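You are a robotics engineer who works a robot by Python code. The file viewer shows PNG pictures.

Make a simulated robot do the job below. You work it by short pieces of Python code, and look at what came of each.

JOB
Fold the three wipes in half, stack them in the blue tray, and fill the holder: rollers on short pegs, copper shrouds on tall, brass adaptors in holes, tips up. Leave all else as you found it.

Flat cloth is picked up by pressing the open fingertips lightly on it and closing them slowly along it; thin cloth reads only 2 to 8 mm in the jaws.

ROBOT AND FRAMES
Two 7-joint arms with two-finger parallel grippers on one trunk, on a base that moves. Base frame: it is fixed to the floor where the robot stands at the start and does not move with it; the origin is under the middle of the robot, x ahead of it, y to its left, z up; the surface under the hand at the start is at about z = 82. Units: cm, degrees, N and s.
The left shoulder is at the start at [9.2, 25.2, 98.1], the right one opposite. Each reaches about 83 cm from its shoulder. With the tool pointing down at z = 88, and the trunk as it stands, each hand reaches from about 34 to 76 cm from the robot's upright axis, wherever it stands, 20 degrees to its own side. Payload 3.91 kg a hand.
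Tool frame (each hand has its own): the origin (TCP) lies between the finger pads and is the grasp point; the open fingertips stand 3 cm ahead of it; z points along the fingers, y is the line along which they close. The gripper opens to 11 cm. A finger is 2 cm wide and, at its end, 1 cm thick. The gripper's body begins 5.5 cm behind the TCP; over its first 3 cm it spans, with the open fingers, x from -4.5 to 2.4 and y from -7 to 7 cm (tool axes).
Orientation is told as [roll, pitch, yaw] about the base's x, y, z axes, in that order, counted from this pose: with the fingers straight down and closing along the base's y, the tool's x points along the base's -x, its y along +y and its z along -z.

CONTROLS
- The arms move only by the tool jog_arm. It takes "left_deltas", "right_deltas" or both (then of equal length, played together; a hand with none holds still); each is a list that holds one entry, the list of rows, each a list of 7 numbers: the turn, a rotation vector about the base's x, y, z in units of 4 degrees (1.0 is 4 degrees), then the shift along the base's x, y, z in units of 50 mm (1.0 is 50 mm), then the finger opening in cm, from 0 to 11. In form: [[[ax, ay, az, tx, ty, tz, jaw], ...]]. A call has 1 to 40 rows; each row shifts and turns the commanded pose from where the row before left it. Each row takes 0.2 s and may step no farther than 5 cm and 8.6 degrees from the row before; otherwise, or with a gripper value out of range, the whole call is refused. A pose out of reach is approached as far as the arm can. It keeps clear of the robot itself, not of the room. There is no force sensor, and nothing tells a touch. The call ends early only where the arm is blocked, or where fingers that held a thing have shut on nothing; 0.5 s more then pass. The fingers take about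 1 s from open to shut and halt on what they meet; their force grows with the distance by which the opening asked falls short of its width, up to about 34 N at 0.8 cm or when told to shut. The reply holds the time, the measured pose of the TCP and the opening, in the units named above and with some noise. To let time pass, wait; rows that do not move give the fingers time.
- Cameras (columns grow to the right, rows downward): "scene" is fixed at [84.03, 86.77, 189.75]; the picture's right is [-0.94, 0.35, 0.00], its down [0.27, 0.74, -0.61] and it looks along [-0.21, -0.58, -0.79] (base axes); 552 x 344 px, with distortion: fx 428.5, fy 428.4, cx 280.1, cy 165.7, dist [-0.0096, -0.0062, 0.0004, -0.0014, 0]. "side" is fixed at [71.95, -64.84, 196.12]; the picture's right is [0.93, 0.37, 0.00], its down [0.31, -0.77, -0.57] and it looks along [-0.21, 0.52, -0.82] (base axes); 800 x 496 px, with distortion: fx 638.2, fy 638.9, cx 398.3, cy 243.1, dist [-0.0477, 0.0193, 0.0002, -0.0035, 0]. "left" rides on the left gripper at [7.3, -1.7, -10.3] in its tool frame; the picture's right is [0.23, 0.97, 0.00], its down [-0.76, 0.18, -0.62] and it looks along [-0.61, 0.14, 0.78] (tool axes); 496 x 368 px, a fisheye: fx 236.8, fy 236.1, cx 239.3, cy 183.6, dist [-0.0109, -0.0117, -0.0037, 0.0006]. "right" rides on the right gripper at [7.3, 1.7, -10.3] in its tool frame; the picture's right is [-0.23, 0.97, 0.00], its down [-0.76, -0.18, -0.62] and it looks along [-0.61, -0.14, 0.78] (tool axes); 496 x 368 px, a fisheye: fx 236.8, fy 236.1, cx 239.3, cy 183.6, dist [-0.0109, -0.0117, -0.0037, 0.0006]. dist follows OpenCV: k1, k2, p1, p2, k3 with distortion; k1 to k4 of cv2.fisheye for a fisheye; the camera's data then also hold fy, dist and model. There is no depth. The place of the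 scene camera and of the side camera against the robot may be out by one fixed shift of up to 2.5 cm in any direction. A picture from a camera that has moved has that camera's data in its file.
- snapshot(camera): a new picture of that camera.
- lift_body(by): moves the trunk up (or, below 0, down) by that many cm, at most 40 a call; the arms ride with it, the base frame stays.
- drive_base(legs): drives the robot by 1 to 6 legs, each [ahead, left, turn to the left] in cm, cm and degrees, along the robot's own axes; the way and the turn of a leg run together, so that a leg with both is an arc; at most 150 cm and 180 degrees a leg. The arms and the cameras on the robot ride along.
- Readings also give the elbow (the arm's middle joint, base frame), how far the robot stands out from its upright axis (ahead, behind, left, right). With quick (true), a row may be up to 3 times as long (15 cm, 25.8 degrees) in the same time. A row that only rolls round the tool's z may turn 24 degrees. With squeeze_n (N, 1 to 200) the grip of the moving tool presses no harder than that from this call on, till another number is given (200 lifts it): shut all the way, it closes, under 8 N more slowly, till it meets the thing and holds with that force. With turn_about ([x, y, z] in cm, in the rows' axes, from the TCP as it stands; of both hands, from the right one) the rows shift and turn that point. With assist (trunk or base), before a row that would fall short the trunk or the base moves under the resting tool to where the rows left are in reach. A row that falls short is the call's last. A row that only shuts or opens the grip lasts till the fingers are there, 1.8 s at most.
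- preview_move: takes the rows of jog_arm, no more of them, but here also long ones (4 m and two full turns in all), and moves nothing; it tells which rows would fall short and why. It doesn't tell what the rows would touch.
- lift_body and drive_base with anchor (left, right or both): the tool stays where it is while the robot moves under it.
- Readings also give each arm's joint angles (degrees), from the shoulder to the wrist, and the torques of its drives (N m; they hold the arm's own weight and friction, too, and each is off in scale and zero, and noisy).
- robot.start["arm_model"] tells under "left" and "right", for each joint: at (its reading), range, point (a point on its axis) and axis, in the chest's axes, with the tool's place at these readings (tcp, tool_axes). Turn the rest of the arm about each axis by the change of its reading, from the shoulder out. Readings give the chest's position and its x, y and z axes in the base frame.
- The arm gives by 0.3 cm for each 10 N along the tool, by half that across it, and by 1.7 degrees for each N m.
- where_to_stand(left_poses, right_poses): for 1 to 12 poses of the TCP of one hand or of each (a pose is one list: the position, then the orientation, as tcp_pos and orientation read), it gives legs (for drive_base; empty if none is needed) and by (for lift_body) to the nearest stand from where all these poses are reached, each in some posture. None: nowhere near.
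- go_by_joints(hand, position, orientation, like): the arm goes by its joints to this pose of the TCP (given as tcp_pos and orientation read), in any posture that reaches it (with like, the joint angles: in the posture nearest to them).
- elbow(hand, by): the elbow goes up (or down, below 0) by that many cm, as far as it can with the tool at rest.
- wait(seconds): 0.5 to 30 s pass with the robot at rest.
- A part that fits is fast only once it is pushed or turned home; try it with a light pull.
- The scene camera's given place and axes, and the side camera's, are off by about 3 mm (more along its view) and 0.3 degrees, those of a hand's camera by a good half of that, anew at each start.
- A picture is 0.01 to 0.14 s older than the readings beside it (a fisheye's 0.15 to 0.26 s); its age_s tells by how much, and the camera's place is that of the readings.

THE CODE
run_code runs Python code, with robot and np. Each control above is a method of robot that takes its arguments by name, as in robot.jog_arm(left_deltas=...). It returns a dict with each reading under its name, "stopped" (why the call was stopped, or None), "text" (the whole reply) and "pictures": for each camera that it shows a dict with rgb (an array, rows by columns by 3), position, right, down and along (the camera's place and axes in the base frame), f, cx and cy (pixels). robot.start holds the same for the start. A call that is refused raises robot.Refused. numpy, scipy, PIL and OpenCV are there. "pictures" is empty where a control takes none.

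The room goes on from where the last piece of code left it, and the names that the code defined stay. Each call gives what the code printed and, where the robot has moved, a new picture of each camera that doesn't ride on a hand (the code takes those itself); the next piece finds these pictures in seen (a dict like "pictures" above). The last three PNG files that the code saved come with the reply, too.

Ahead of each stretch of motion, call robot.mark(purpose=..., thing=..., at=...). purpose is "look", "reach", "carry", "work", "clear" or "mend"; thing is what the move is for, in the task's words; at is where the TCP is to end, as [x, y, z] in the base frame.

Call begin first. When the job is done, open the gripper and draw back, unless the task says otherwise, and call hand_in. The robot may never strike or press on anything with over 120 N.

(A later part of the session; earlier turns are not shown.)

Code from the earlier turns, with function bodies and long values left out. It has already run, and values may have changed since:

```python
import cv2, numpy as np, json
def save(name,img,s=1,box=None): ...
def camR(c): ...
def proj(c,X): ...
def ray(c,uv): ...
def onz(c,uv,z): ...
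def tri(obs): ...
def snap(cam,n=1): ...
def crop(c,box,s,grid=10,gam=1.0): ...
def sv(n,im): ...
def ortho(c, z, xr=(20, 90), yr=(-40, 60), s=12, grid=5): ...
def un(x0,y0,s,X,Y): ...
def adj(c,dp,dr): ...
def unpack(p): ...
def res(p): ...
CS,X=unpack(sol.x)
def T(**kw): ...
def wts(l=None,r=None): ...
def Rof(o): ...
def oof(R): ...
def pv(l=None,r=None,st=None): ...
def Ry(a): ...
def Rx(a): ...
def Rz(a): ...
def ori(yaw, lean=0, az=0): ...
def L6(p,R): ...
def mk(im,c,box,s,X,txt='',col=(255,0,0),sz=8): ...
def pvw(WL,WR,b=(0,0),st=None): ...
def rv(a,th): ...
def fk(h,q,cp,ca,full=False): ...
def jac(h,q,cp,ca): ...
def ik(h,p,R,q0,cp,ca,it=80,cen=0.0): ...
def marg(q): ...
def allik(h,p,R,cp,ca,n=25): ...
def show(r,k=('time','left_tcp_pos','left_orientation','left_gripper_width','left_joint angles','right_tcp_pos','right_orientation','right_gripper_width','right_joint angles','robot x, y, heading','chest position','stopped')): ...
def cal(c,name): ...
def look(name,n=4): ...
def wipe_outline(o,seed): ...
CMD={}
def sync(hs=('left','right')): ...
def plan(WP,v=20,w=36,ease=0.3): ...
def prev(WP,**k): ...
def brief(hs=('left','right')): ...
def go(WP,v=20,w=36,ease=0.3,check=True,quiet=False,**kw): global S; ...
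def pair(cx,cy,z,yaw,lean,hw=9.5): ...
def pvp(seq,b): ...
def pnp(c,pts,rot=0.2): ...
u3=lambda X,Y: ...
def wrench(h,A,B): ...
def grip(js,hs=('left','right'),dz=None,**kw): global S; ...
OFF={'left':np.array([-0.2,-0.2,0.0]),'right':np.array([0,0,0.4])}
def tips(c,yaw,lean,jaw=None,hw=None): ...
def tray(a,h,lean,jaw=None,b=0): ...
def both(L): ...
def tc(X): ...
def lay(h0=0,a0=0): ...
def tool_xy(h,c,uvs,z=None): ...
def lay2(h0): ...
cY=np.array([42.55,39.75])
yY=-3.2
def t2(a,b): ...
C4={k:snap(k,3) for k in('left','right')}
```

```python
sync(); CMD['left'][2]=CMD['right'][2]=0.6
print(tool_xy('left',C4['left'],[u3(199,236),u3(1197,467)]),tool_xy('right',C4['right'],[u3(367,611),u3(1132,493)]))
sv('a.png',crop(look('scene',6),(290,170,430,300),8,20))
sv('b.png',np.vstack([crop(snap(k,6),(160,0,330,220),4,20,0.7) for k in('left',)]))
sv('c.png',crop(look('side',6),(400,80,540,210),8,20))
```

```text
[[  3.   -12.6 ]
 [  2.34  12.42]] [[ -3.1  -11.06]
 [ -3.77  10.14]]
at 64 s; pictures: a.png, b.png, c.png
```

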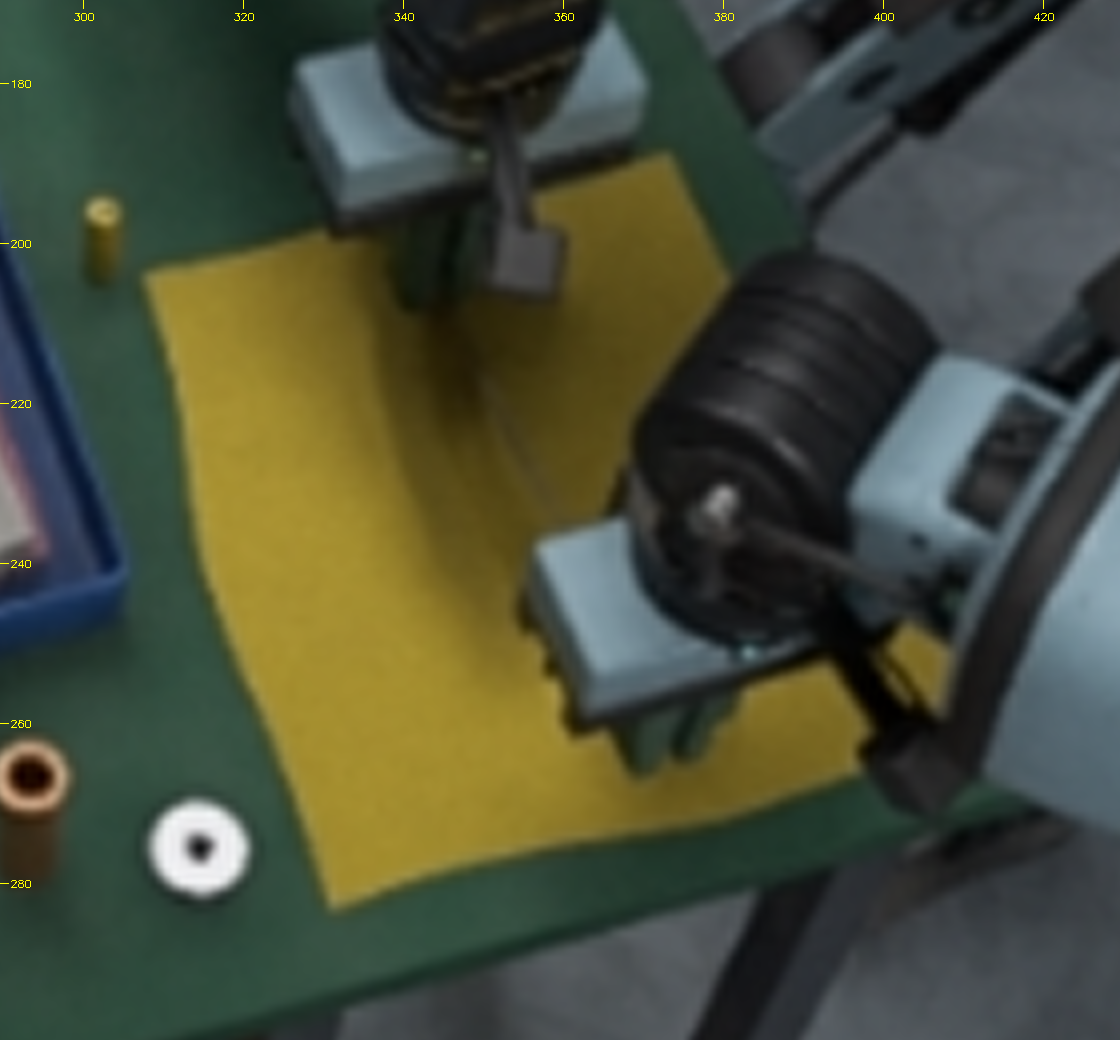

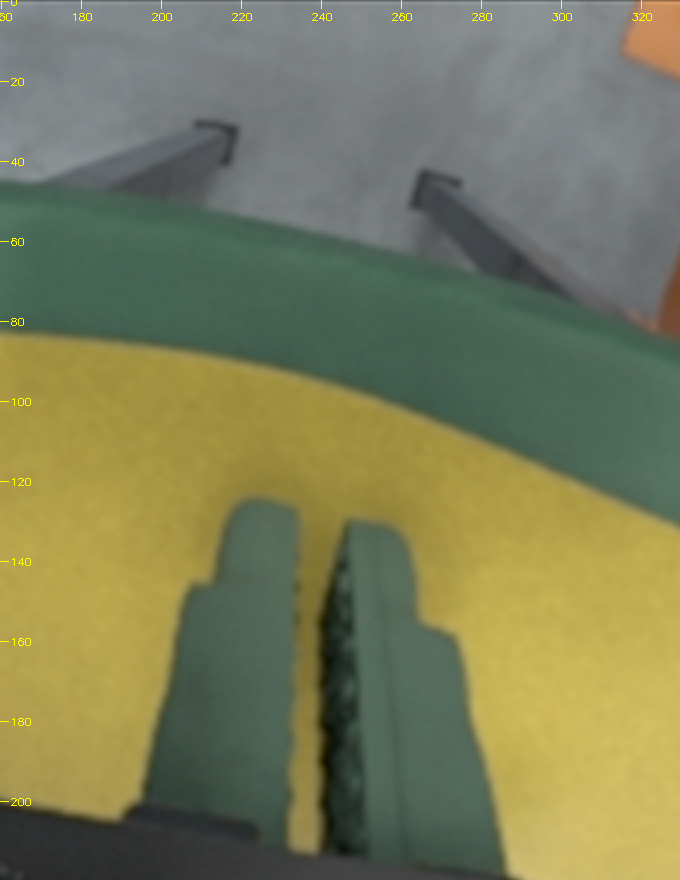

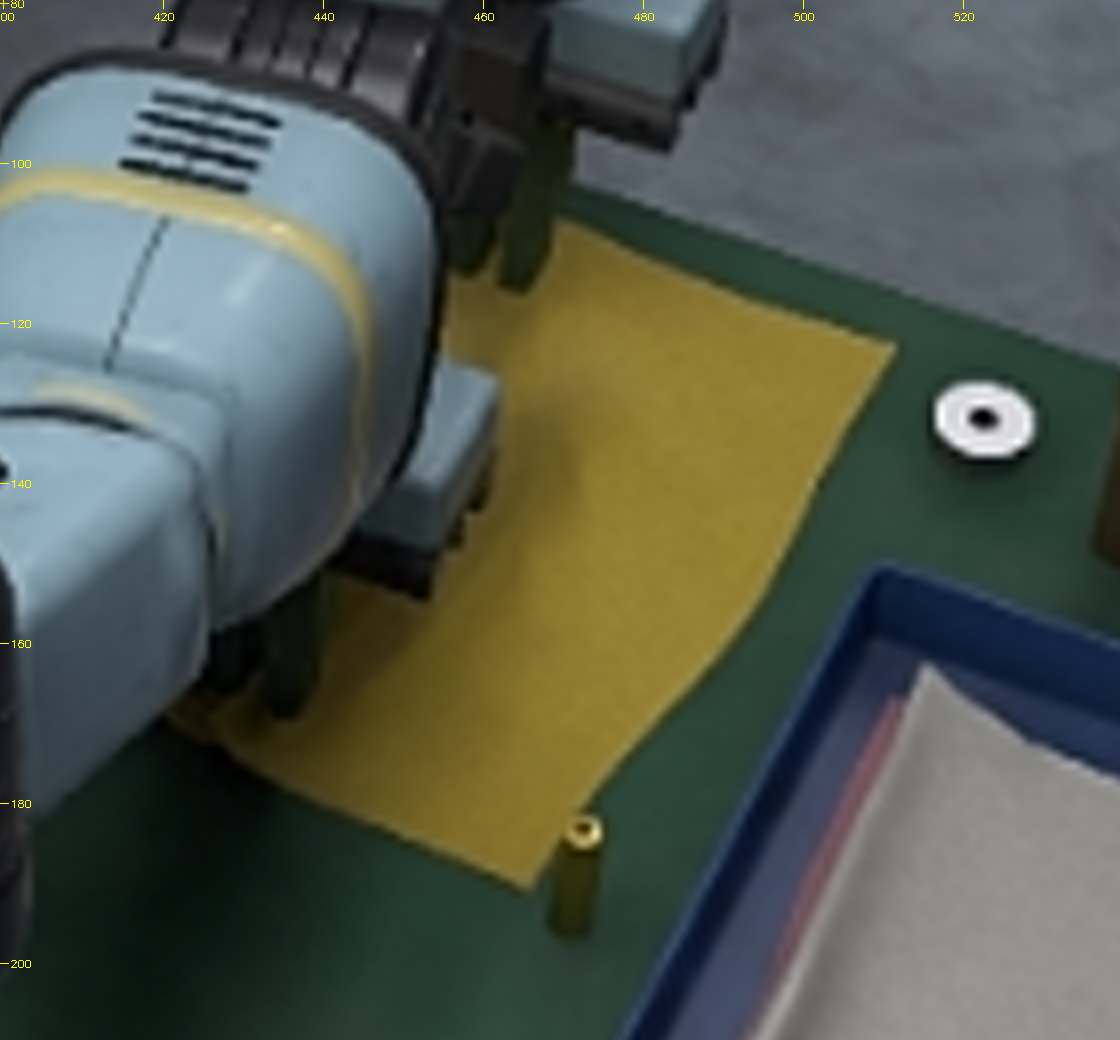

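```python
robot.mark(purpose='mend',thing='yellow wipe',at=[43.2,49.2,85.0])
pl=np.array([43.2,49.2,85.0]);Rl=ori(-93.2,0.7,-3.2)
go({'left':[(pl+[0,0,1.2],Rl,0.9),(pl+[0,0,1.3],Rl,5.0),(pl+[0,0,0.9],Rl,5.0),(pl+[0,0,-0.03],Rl,5.0)],'right':[(None,None,0)]*4},v=[3,3,2,2.5])
C4={k:snap(k,3) for k in('left','right')}
sv('a.png',np.vstack([crop(C4[k],(0,0,496,260),3,50) for k in('left','right')]))
```

```text
left t 66.7 pos [43.27, 49.23, 85.32] err [0.07 0.03 0.35] ori [0.6, 0.0, -93.2] w 5.0 q [119.1, 66.0, -94.2, 124.4, 85.3, -85.0, -35.1] tq [8.45, -0.45, 4.89, -0.38, -0.21, 0.3, -0.06]
right t 66.7 pos [42.06, 30.29, 84.77] err [-0.02 -0.01  0.  ] ori [0.0, 0.1, -93.1] w 0.23 q [128.3, -5.5, -103.8, 90.3, -82.9, 75.5, 7.7] tq [11.22, 4.66, 8.93, 0.1, 0.45, 0.2, -0.21]
at 67 s; pictures: scene, side, a.png
```

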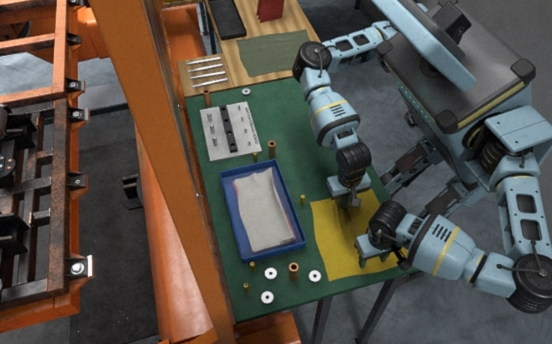

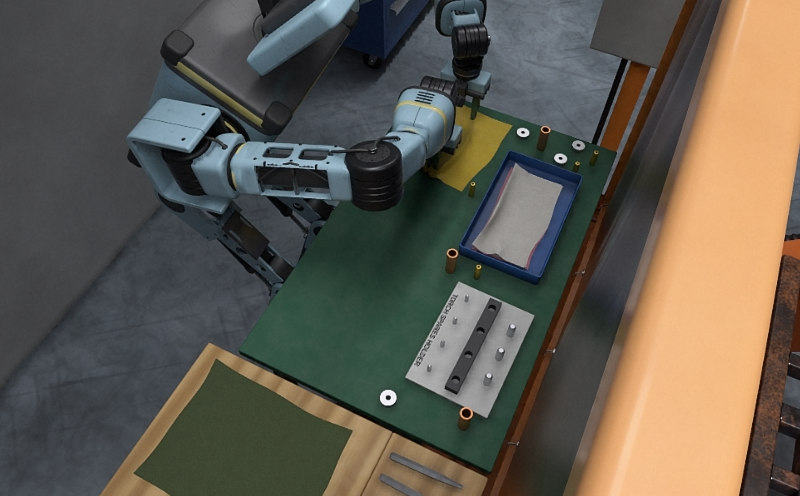

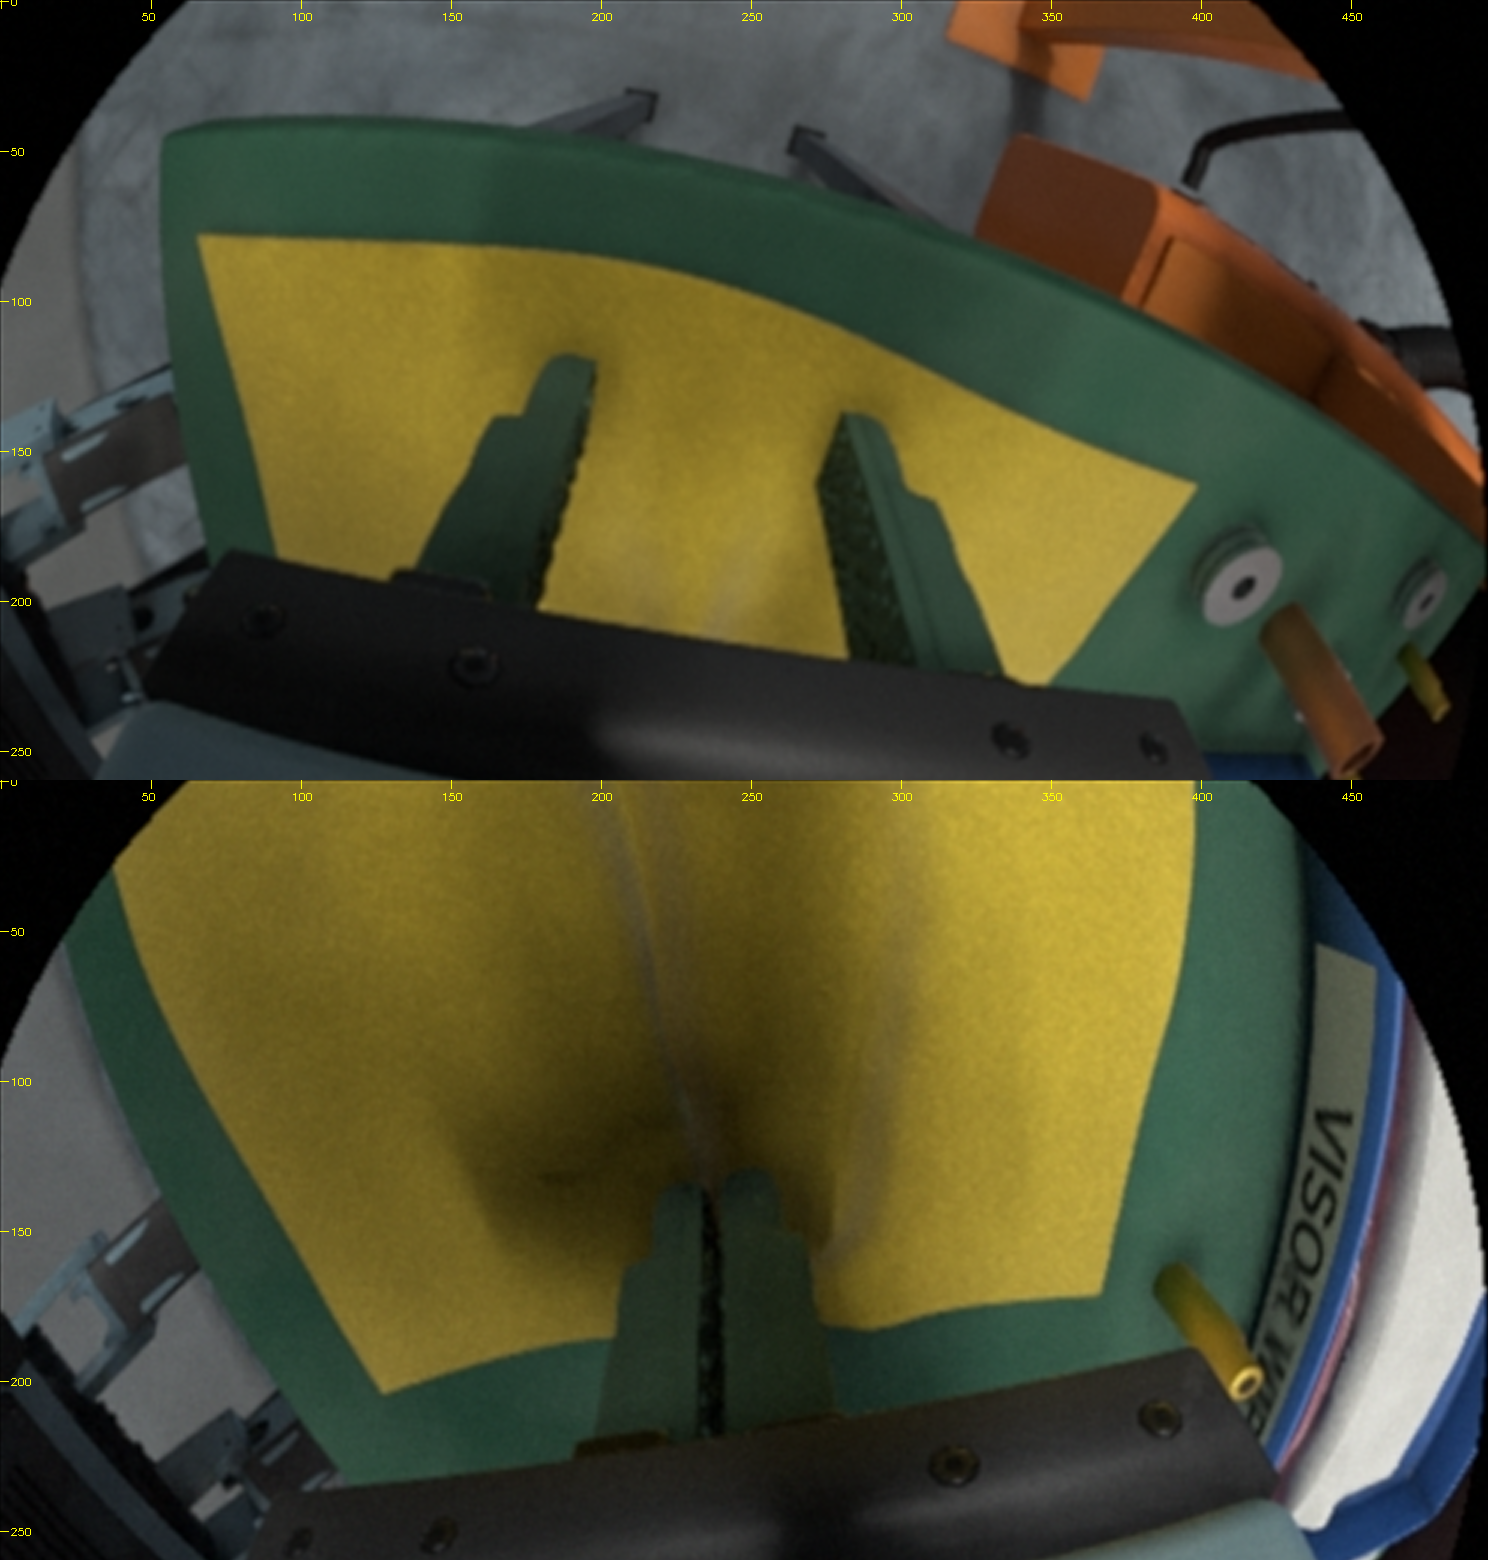

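```python
grip([4.6,4.2,3.8,3.4,2.9,2.4,1.9,1.4,0.7,0,0],hs=('left',))
C4={k:snap(k,3) for k in('left','right')}
sv('a.png',np.vstack([crop(C4[k],(0,0,496,260),3,50) for k in('left','right')]))
```

```text
left t 75.7 pos [43.14, 49.18, 85.29] err [-0.06 -0.02  0.32] ori [0.7, -0.2, -93.3] w 0.75 q [118.9, 66.2, -94.0, 124.6, 85.3, -84.9, -35.2] tq [9.7, 0.48, 5.34, -1.02, -0.71, 0.4, -0.1]
at 76 s; pictures: scene, side, a.png
```

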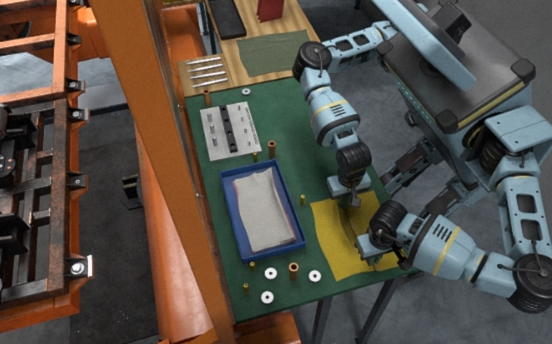

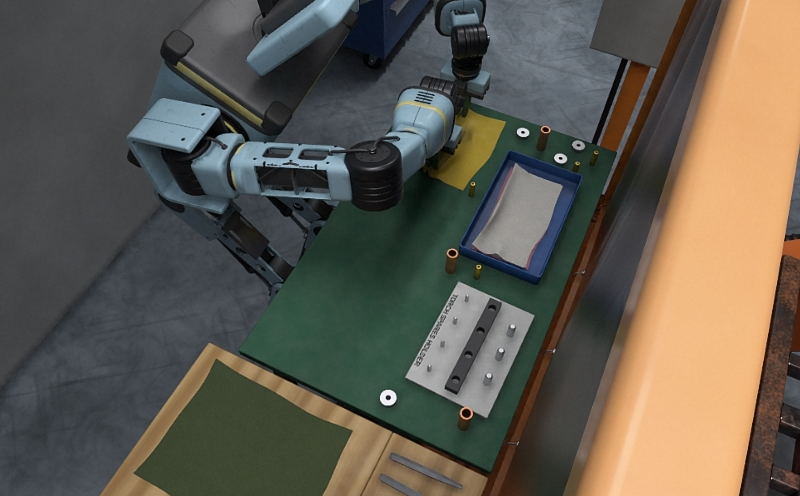

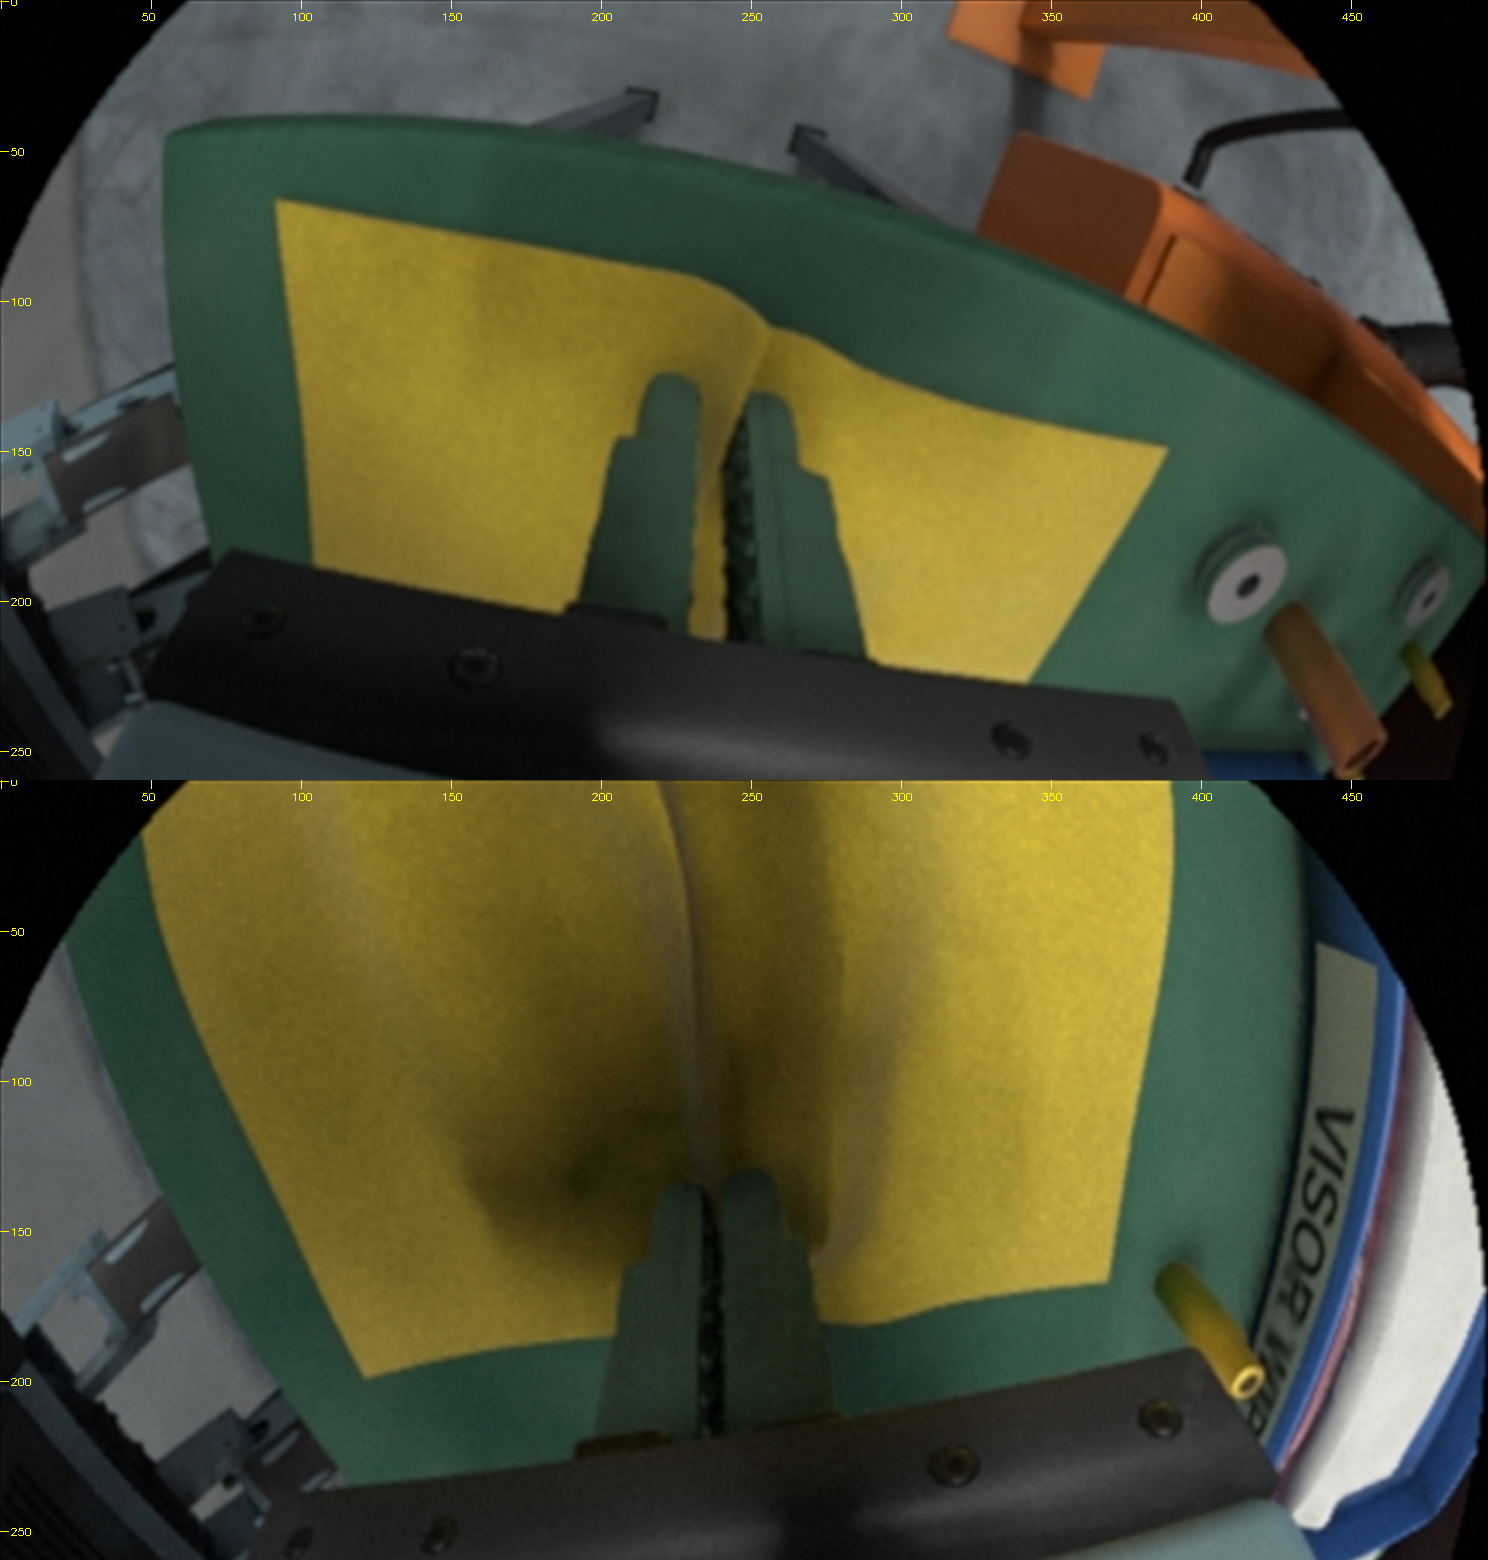

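```python
print(tool_xy('left',C4['left'],[u3(276,200),u3(1169,450)]),tool_xy('right',C4['right'],[u3(364,598),u3(1109,502)]))
d=(CMD['left'][0]+OFF['left']-CMD['right'][0]-OFF['right']); HW=np.linalg.norm(d[:2])/2; print(HW)
cY=((CMD['left'][0]+OFF['left']+CMD['right'][0]+OFF['right'])/2)[:2]
robot.mark(purpose='work',thing='yellow wipe',at=[45,46.5,101.5])
go(both([tips([*cY,83.2],yY,0),tips([*cY,86],yY,0),tips([*cY,94],yY,0),tips([44.3,37,98.5],-3.6,3)]),v=[2.5,6,10,11])
C4={k:snap(k,3) for k in('left','right')}
sv('a.png',np.vstack([crop(C4[k],(0,0,496,260),2,50) for k in('left','right')]))
sv('b.png',np.hstack([crop(look('side'),(380,30,580,230),4,20),crop(look('scene'),(270,140,430,300),5,20)]))
```

```text
[[  3.85 -10.35]
 [  2.46  11.16]] [[ -2.6  -10.86]
 [ -3.93   9.45]]
9.312637918441801
left t 78.8 pos [44.95, 46.65, 101.44] err [ 0.07  0.05 -0.06] ori [2.8, 0.0, -93.7] w 0.23 q [135.6, 59.0, -83.9, 118.6, 103.2, -100.9, -33.0] tq [12.88, -2.42, 7.2, -2.16, -0.17, 0.1, -0.11]
right t 78.8 pos [43.53, 27.71, 101.03] err [-0.03 -0.01 -0.02] ori [3.0, -0.1, -93.5] w 0.23 q [142.4, 0.3, -91.6, 90.6, -71.8, 88.7, 3.9] tq [10.88, 6.8, 9.79, -2.12, 0.08, 0.06, -0.2]
at 81 s; pictures: scene, side, a.png, b.png
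```

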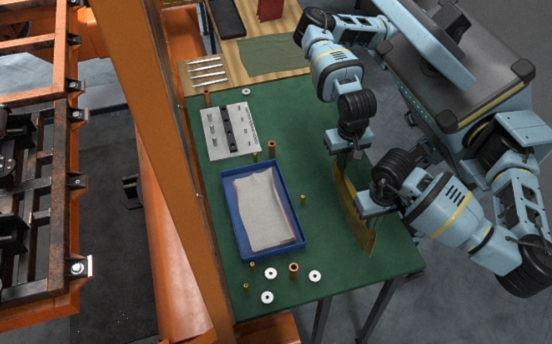

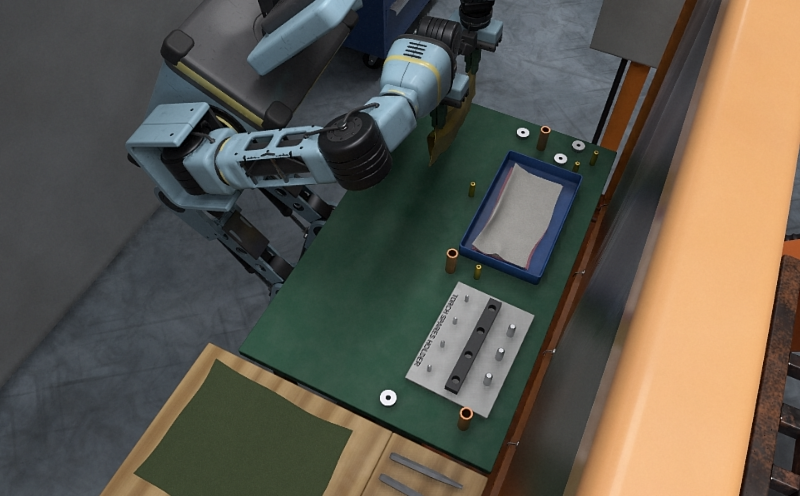

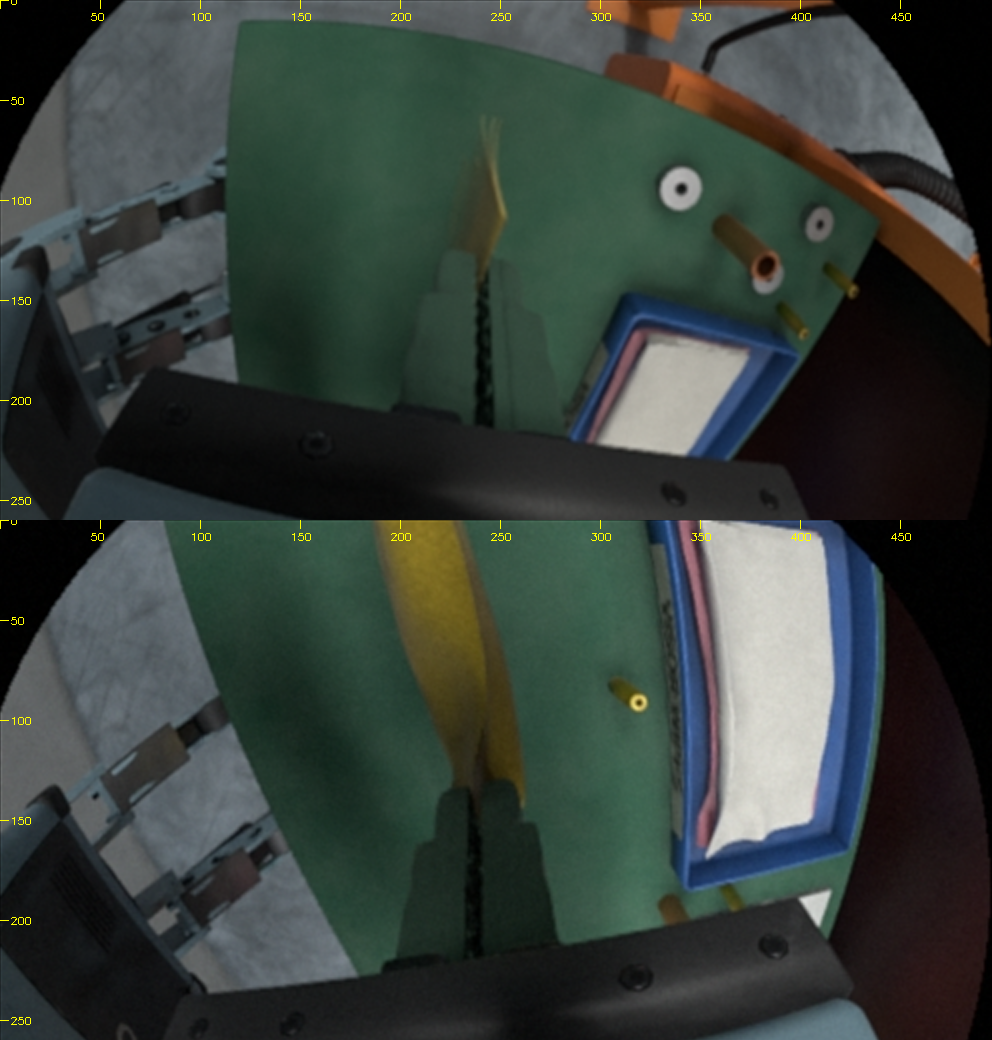

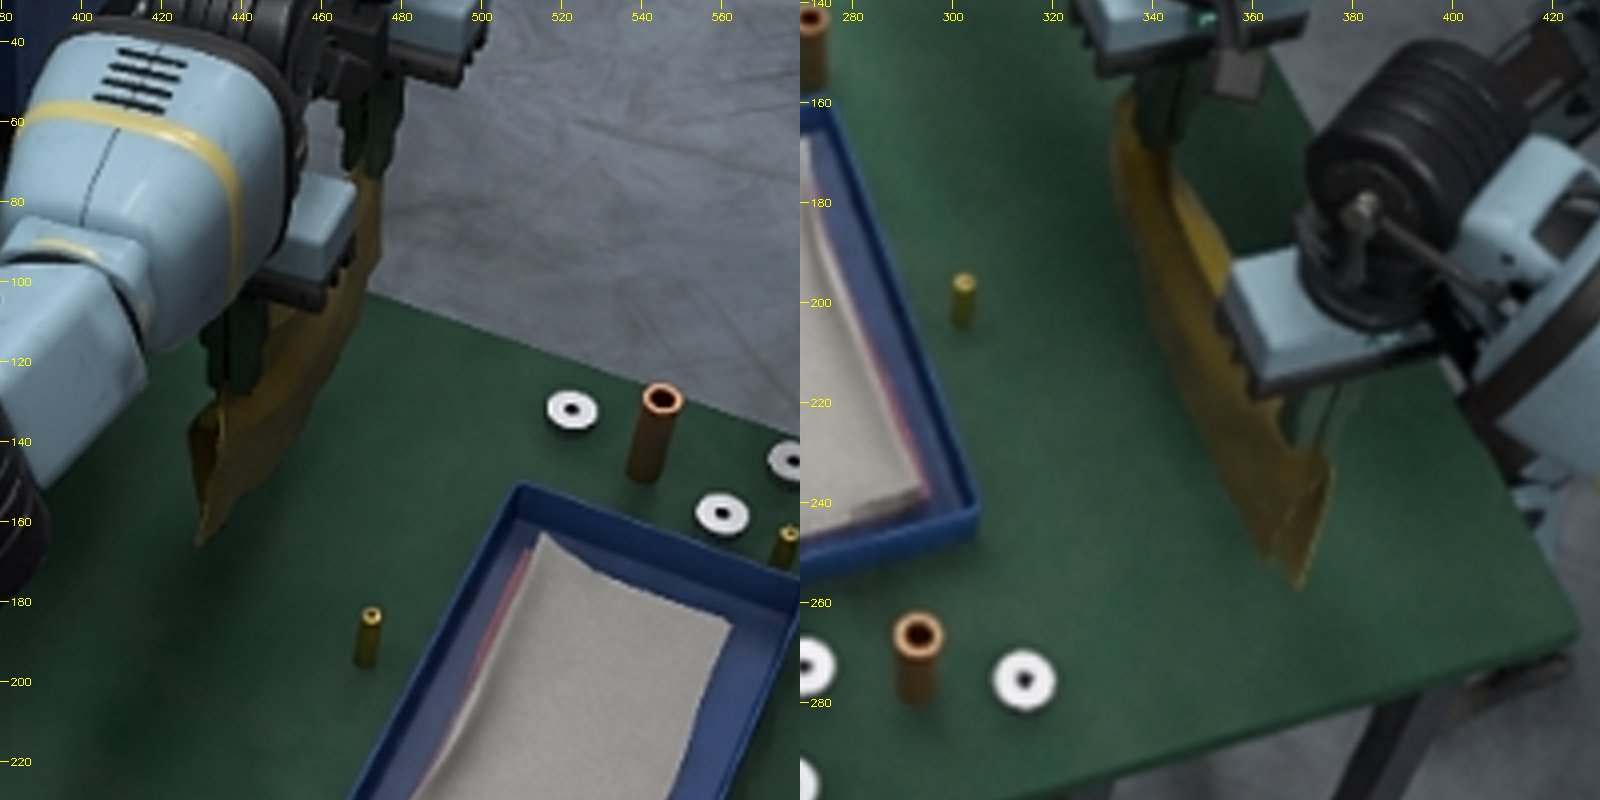

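```python
robot.mark(purpose='carry',thing='yellow wipe',at=[60.5,33.5,87.6])
go(both([tips([49.5,29,99.9],-4,9),tips([57,24.6,99.9],-4,17),tray(2,17.2,25),tray(5.6,15.3,25)]),v=[15,15,13,8],ease=0.5)
C4={k:snap(k,2) for k in('left','right')}
sv('a.png',np.vstack([crop(C4[k],(0,0,496,260),2,50) for k in('left','right')]))
sv('b.png',np.hstack([crop(look('side'),(420,110,620,310),4,20),crop(look('scene'),(180,120,340,280),5,20)]))
```

```text
left t 84.3 pos [70.98, 32.76, 100.34] err [ 0.11  0.03 -0.08] ori [24.8, 0.1, -94.1] w 0.23 q [130.1, 20.5, -87.4, 67.4, 78.6, -80.1, -46.9] tq [21.51, -0.05, 7.47, -0.79, -0.43, 0.41, -0.06]
right t 84.3 pos [69.45, 13.92, 99.91] err [ 0.03  0.07 -0.06] ori [24.9, -0.2, -93.8] w 0.23 q [136.7, 10.1, -99.7, 64.8, -94.9, 77.5, -29.8] tq [14.75, 5.62, 9.24, -1.72, -0.18, -0.07, -0.25]
at 85 s; pictures: scene, side, a.png, b.png
```

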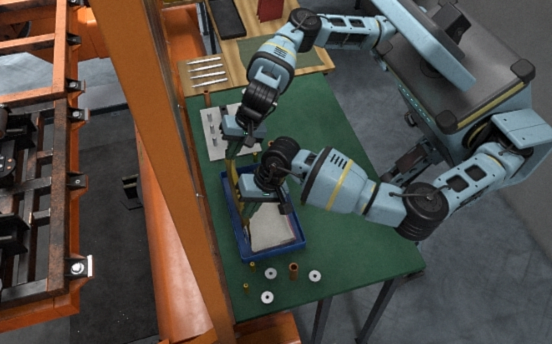

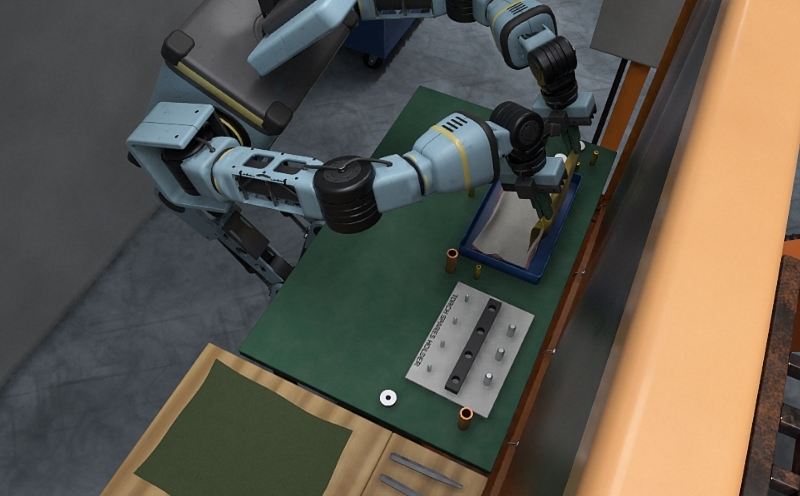

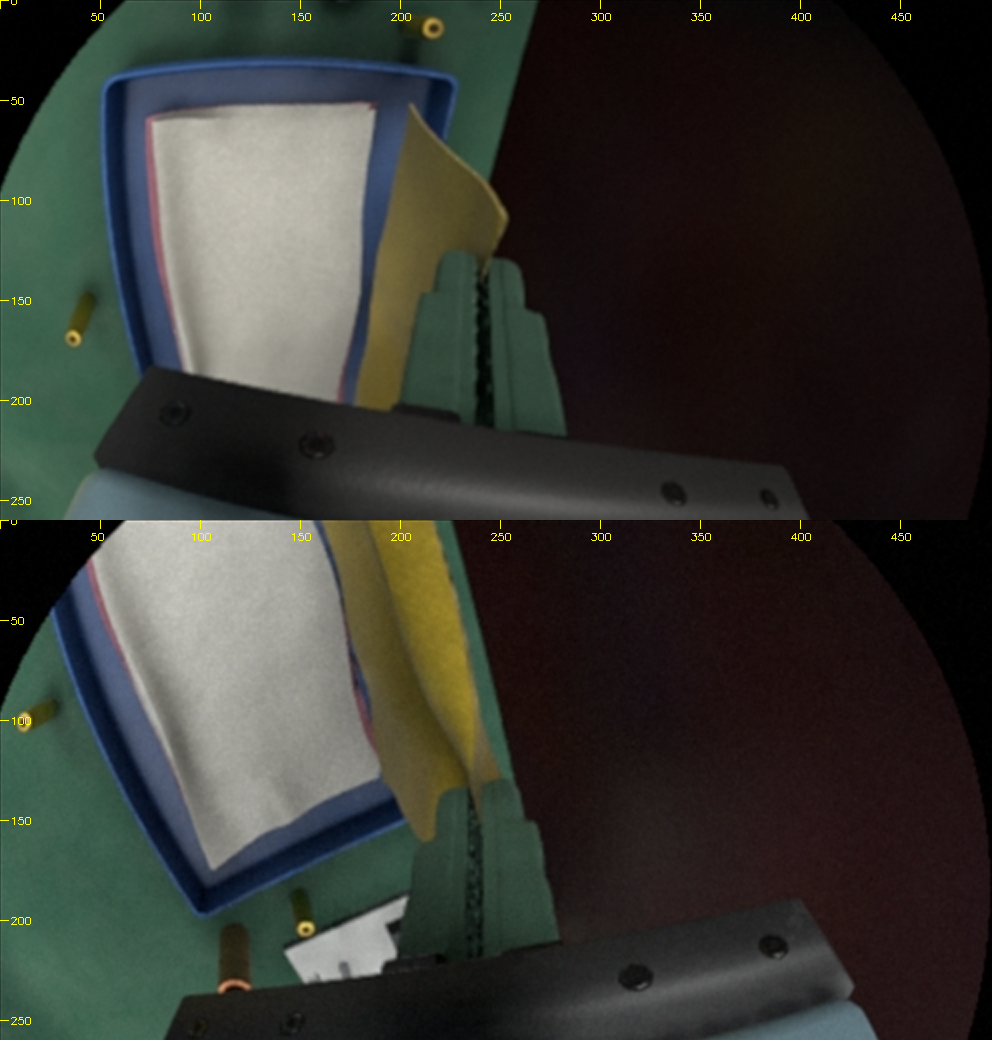

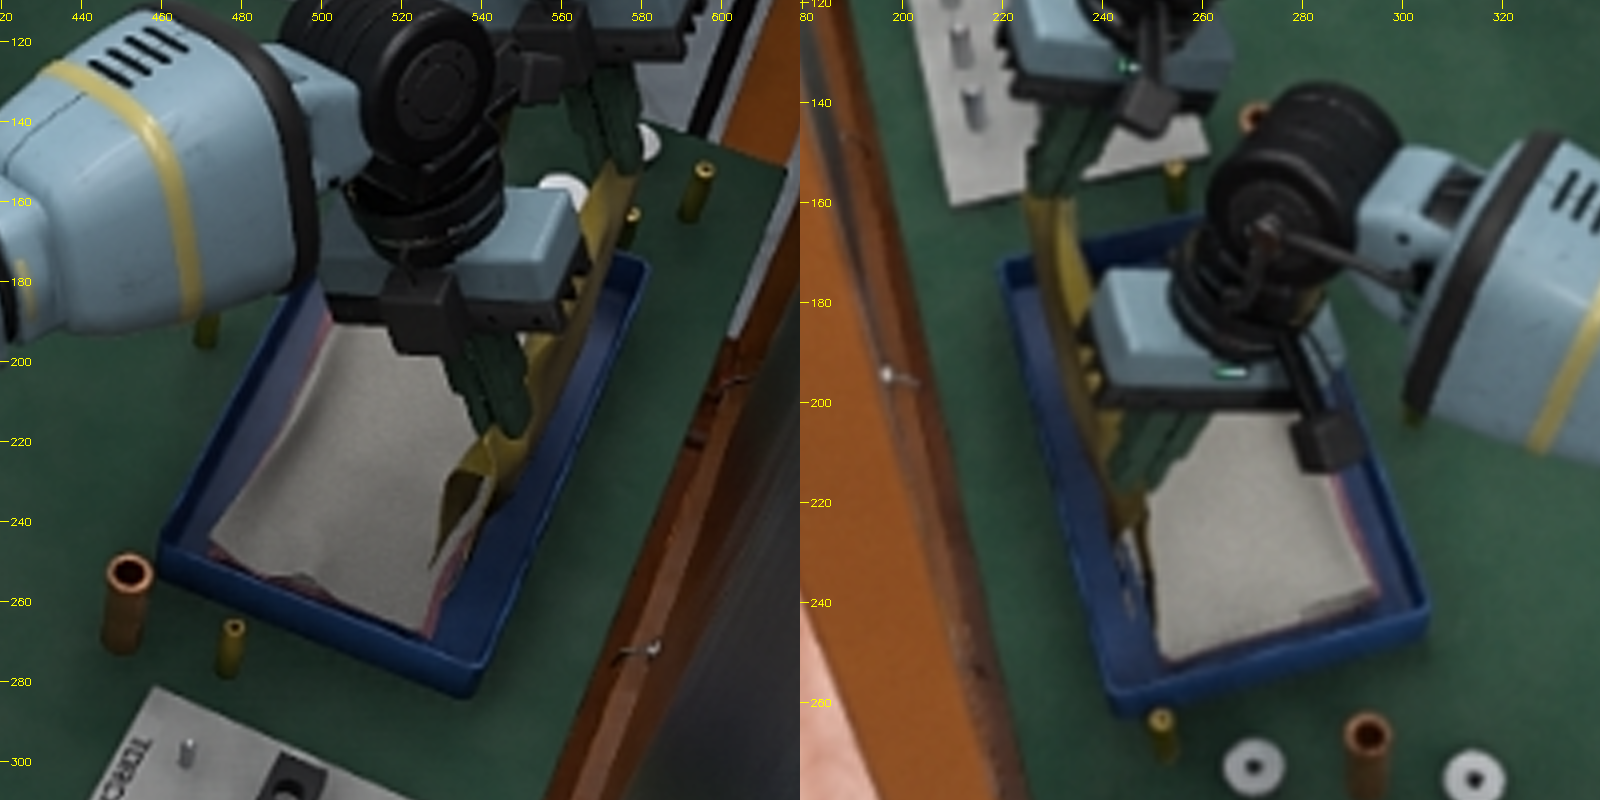

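```python
C4={k:snap(k,3) for k in('left','right')}
sv('a.png',np.vstack([crop(C4[k],(0,0,496,260),2,50) for k in('left','right')]))
sv('b.png',np.hstack([crop(look('side'),(500,140,600,290),7,20,0.7),crop(look('scene'),(200,140,300,290),7,20,0.7)]))
```

```text
at 85 s; pictures: a.png, b.png
```

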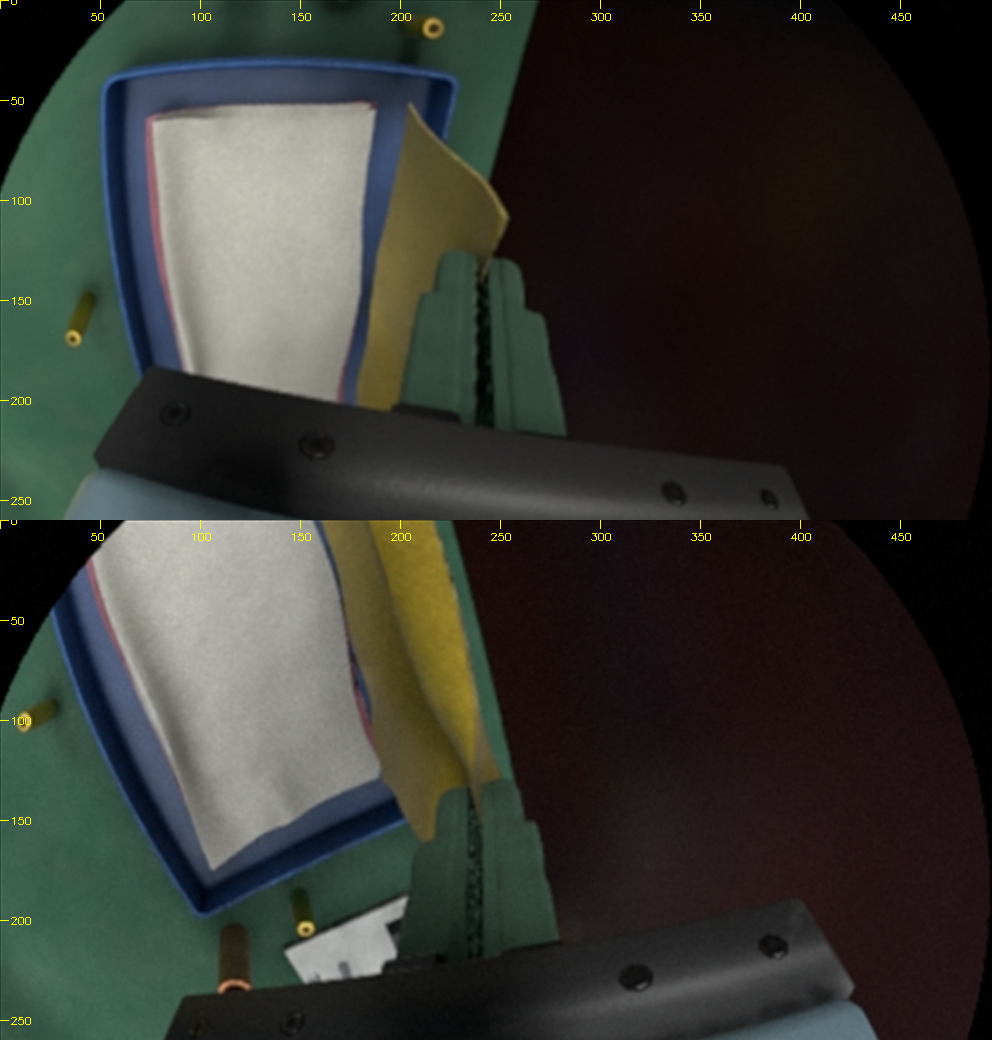

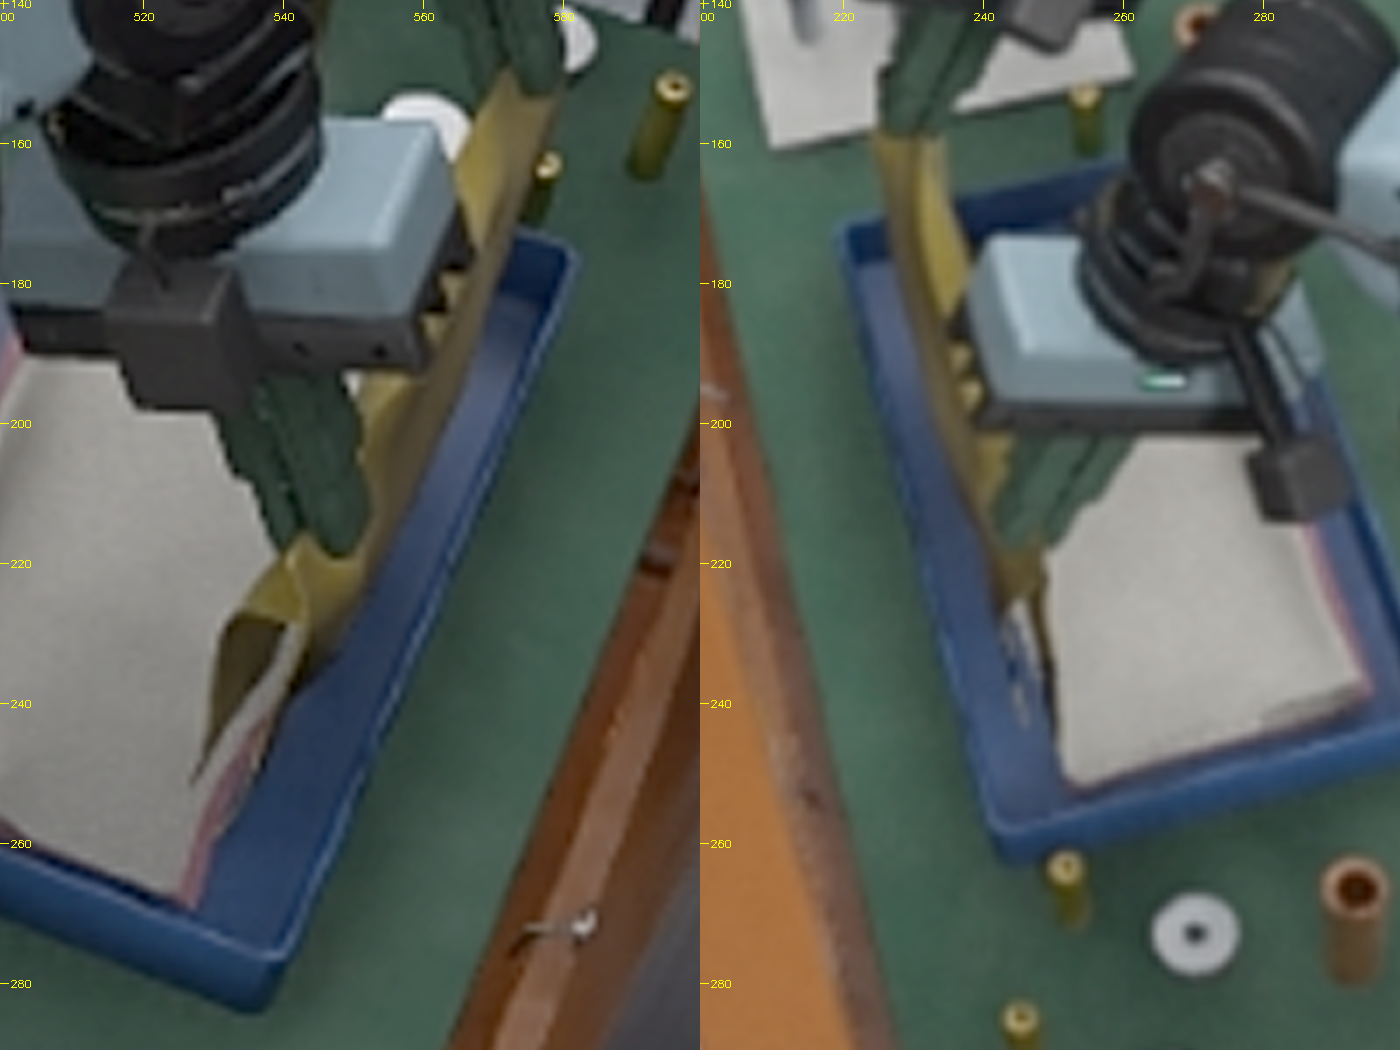

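```python
for z in (85.5,86.5,87.5):
    print(z,'near R',tc(onz(CS['side'],un(500,140,7,191,787),z)),'far R',tc(onz(CS['side'],un(500,140,7,215,822),z)),'near L',tc(onz(CS['scene'],un(200,140,7,1066-700,765),z)),'far L',tc(onz(CS['scene'],un(200,140,7,1027-700,724),z)))
cl=adj(C4['left'],[0.06,-0.46,0],[0,0,0]);cr=adj(C4['right'],[0,0,0.5],[0,0,0])
X,e=tri([(CS['side'],un(500,140,7,191,787)),(cr,un(0,0,2,425,320))]);print(tc(X),e)
X,e=tri([(CS['scene'],un(200,140,7,366,765)),(cl,un(0,0,2,410,104))]);print(tc(X),e)
```

```text
85.5 near R [[  4.41 -10.41   3.1 ]] far R [[  5.46 -11.26   3.1 ]] near L [[ 5.6  12.81  3.1 ]] far L [[ 6.6  10.71  3.1 ]]
86.5 near R [[  4.48 -11.11   4.1 ]] far R [[  5.52 -11.95   4.1 ]] near L [[ 5.68 13.32  4.1 ]] far L [[ 6.67 11.24  4.1 ]]
87.5 near R [[  4.55 -11.8    5.1 ]] far R [[  5.58 -12.64   5.1 ]] near L [[ 5.75 13.82  5.1 ]] far L [[ 6.74 11.77  5.1 ]]
[[  4.86 -13.8    7.98]] [array([0.5, 0.1]), array([-0.9,  0.5])]
[[ 5.88 13.45  4.78]] [array([-0.7, -0.5]), array([-1.4, -2. ])]
at 85 s; pictures: none, as the robot has not moved
```

```python
go(both([tray(a,h,l) for a,h,l in((6.2,13.3,25),(5.5,12.0,25),(3.7,11.0,26),(1.6,9.4,27),(-1.4,6.2,29),(-3.9,3.4,31),(-4.8,2.2,32))]),v=[5,5,6,7,8,7,5])
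C4={k:snap(k,3) for k in('left','right')}
sv('a.png',np.vstack([crop(C4[k],(0,0,496,260),2,50) for k in('left','right')]))
sv('b.png',np.hstack([crop(look('side'),(420,110,620,310),4,20),crop(look('scene'),(180,120,340,280),5,20)]))
```

```text
left t 89.0 pos [60.26, 33.54, 87.1] err [ 0.08  0.06 -0.04] ori [31.9, 0.1, -94.0] w 0.23 q [119.8, 36.2, -95.9, 106.1, 56.5, -72.2, -17.8] tq [17.52, 0.19, 8.21, -0.46, -0.39, 0.06, -0.13]
right t 89.0 pos [58.75, 14.67, 86.67] err [ 0.02  0.07 -0.02] ori [31.9, -0.2, -94.0] w 0.23 q [131.2, 17.2, -110.4, 100.5, -117.2, 71.7, 5.9] tq [12.45, 3.98, 10.03, -0.82, -0.24, 0.19, -0.2]
at 89 s; pictures: scene, side, a.png, b.png
```

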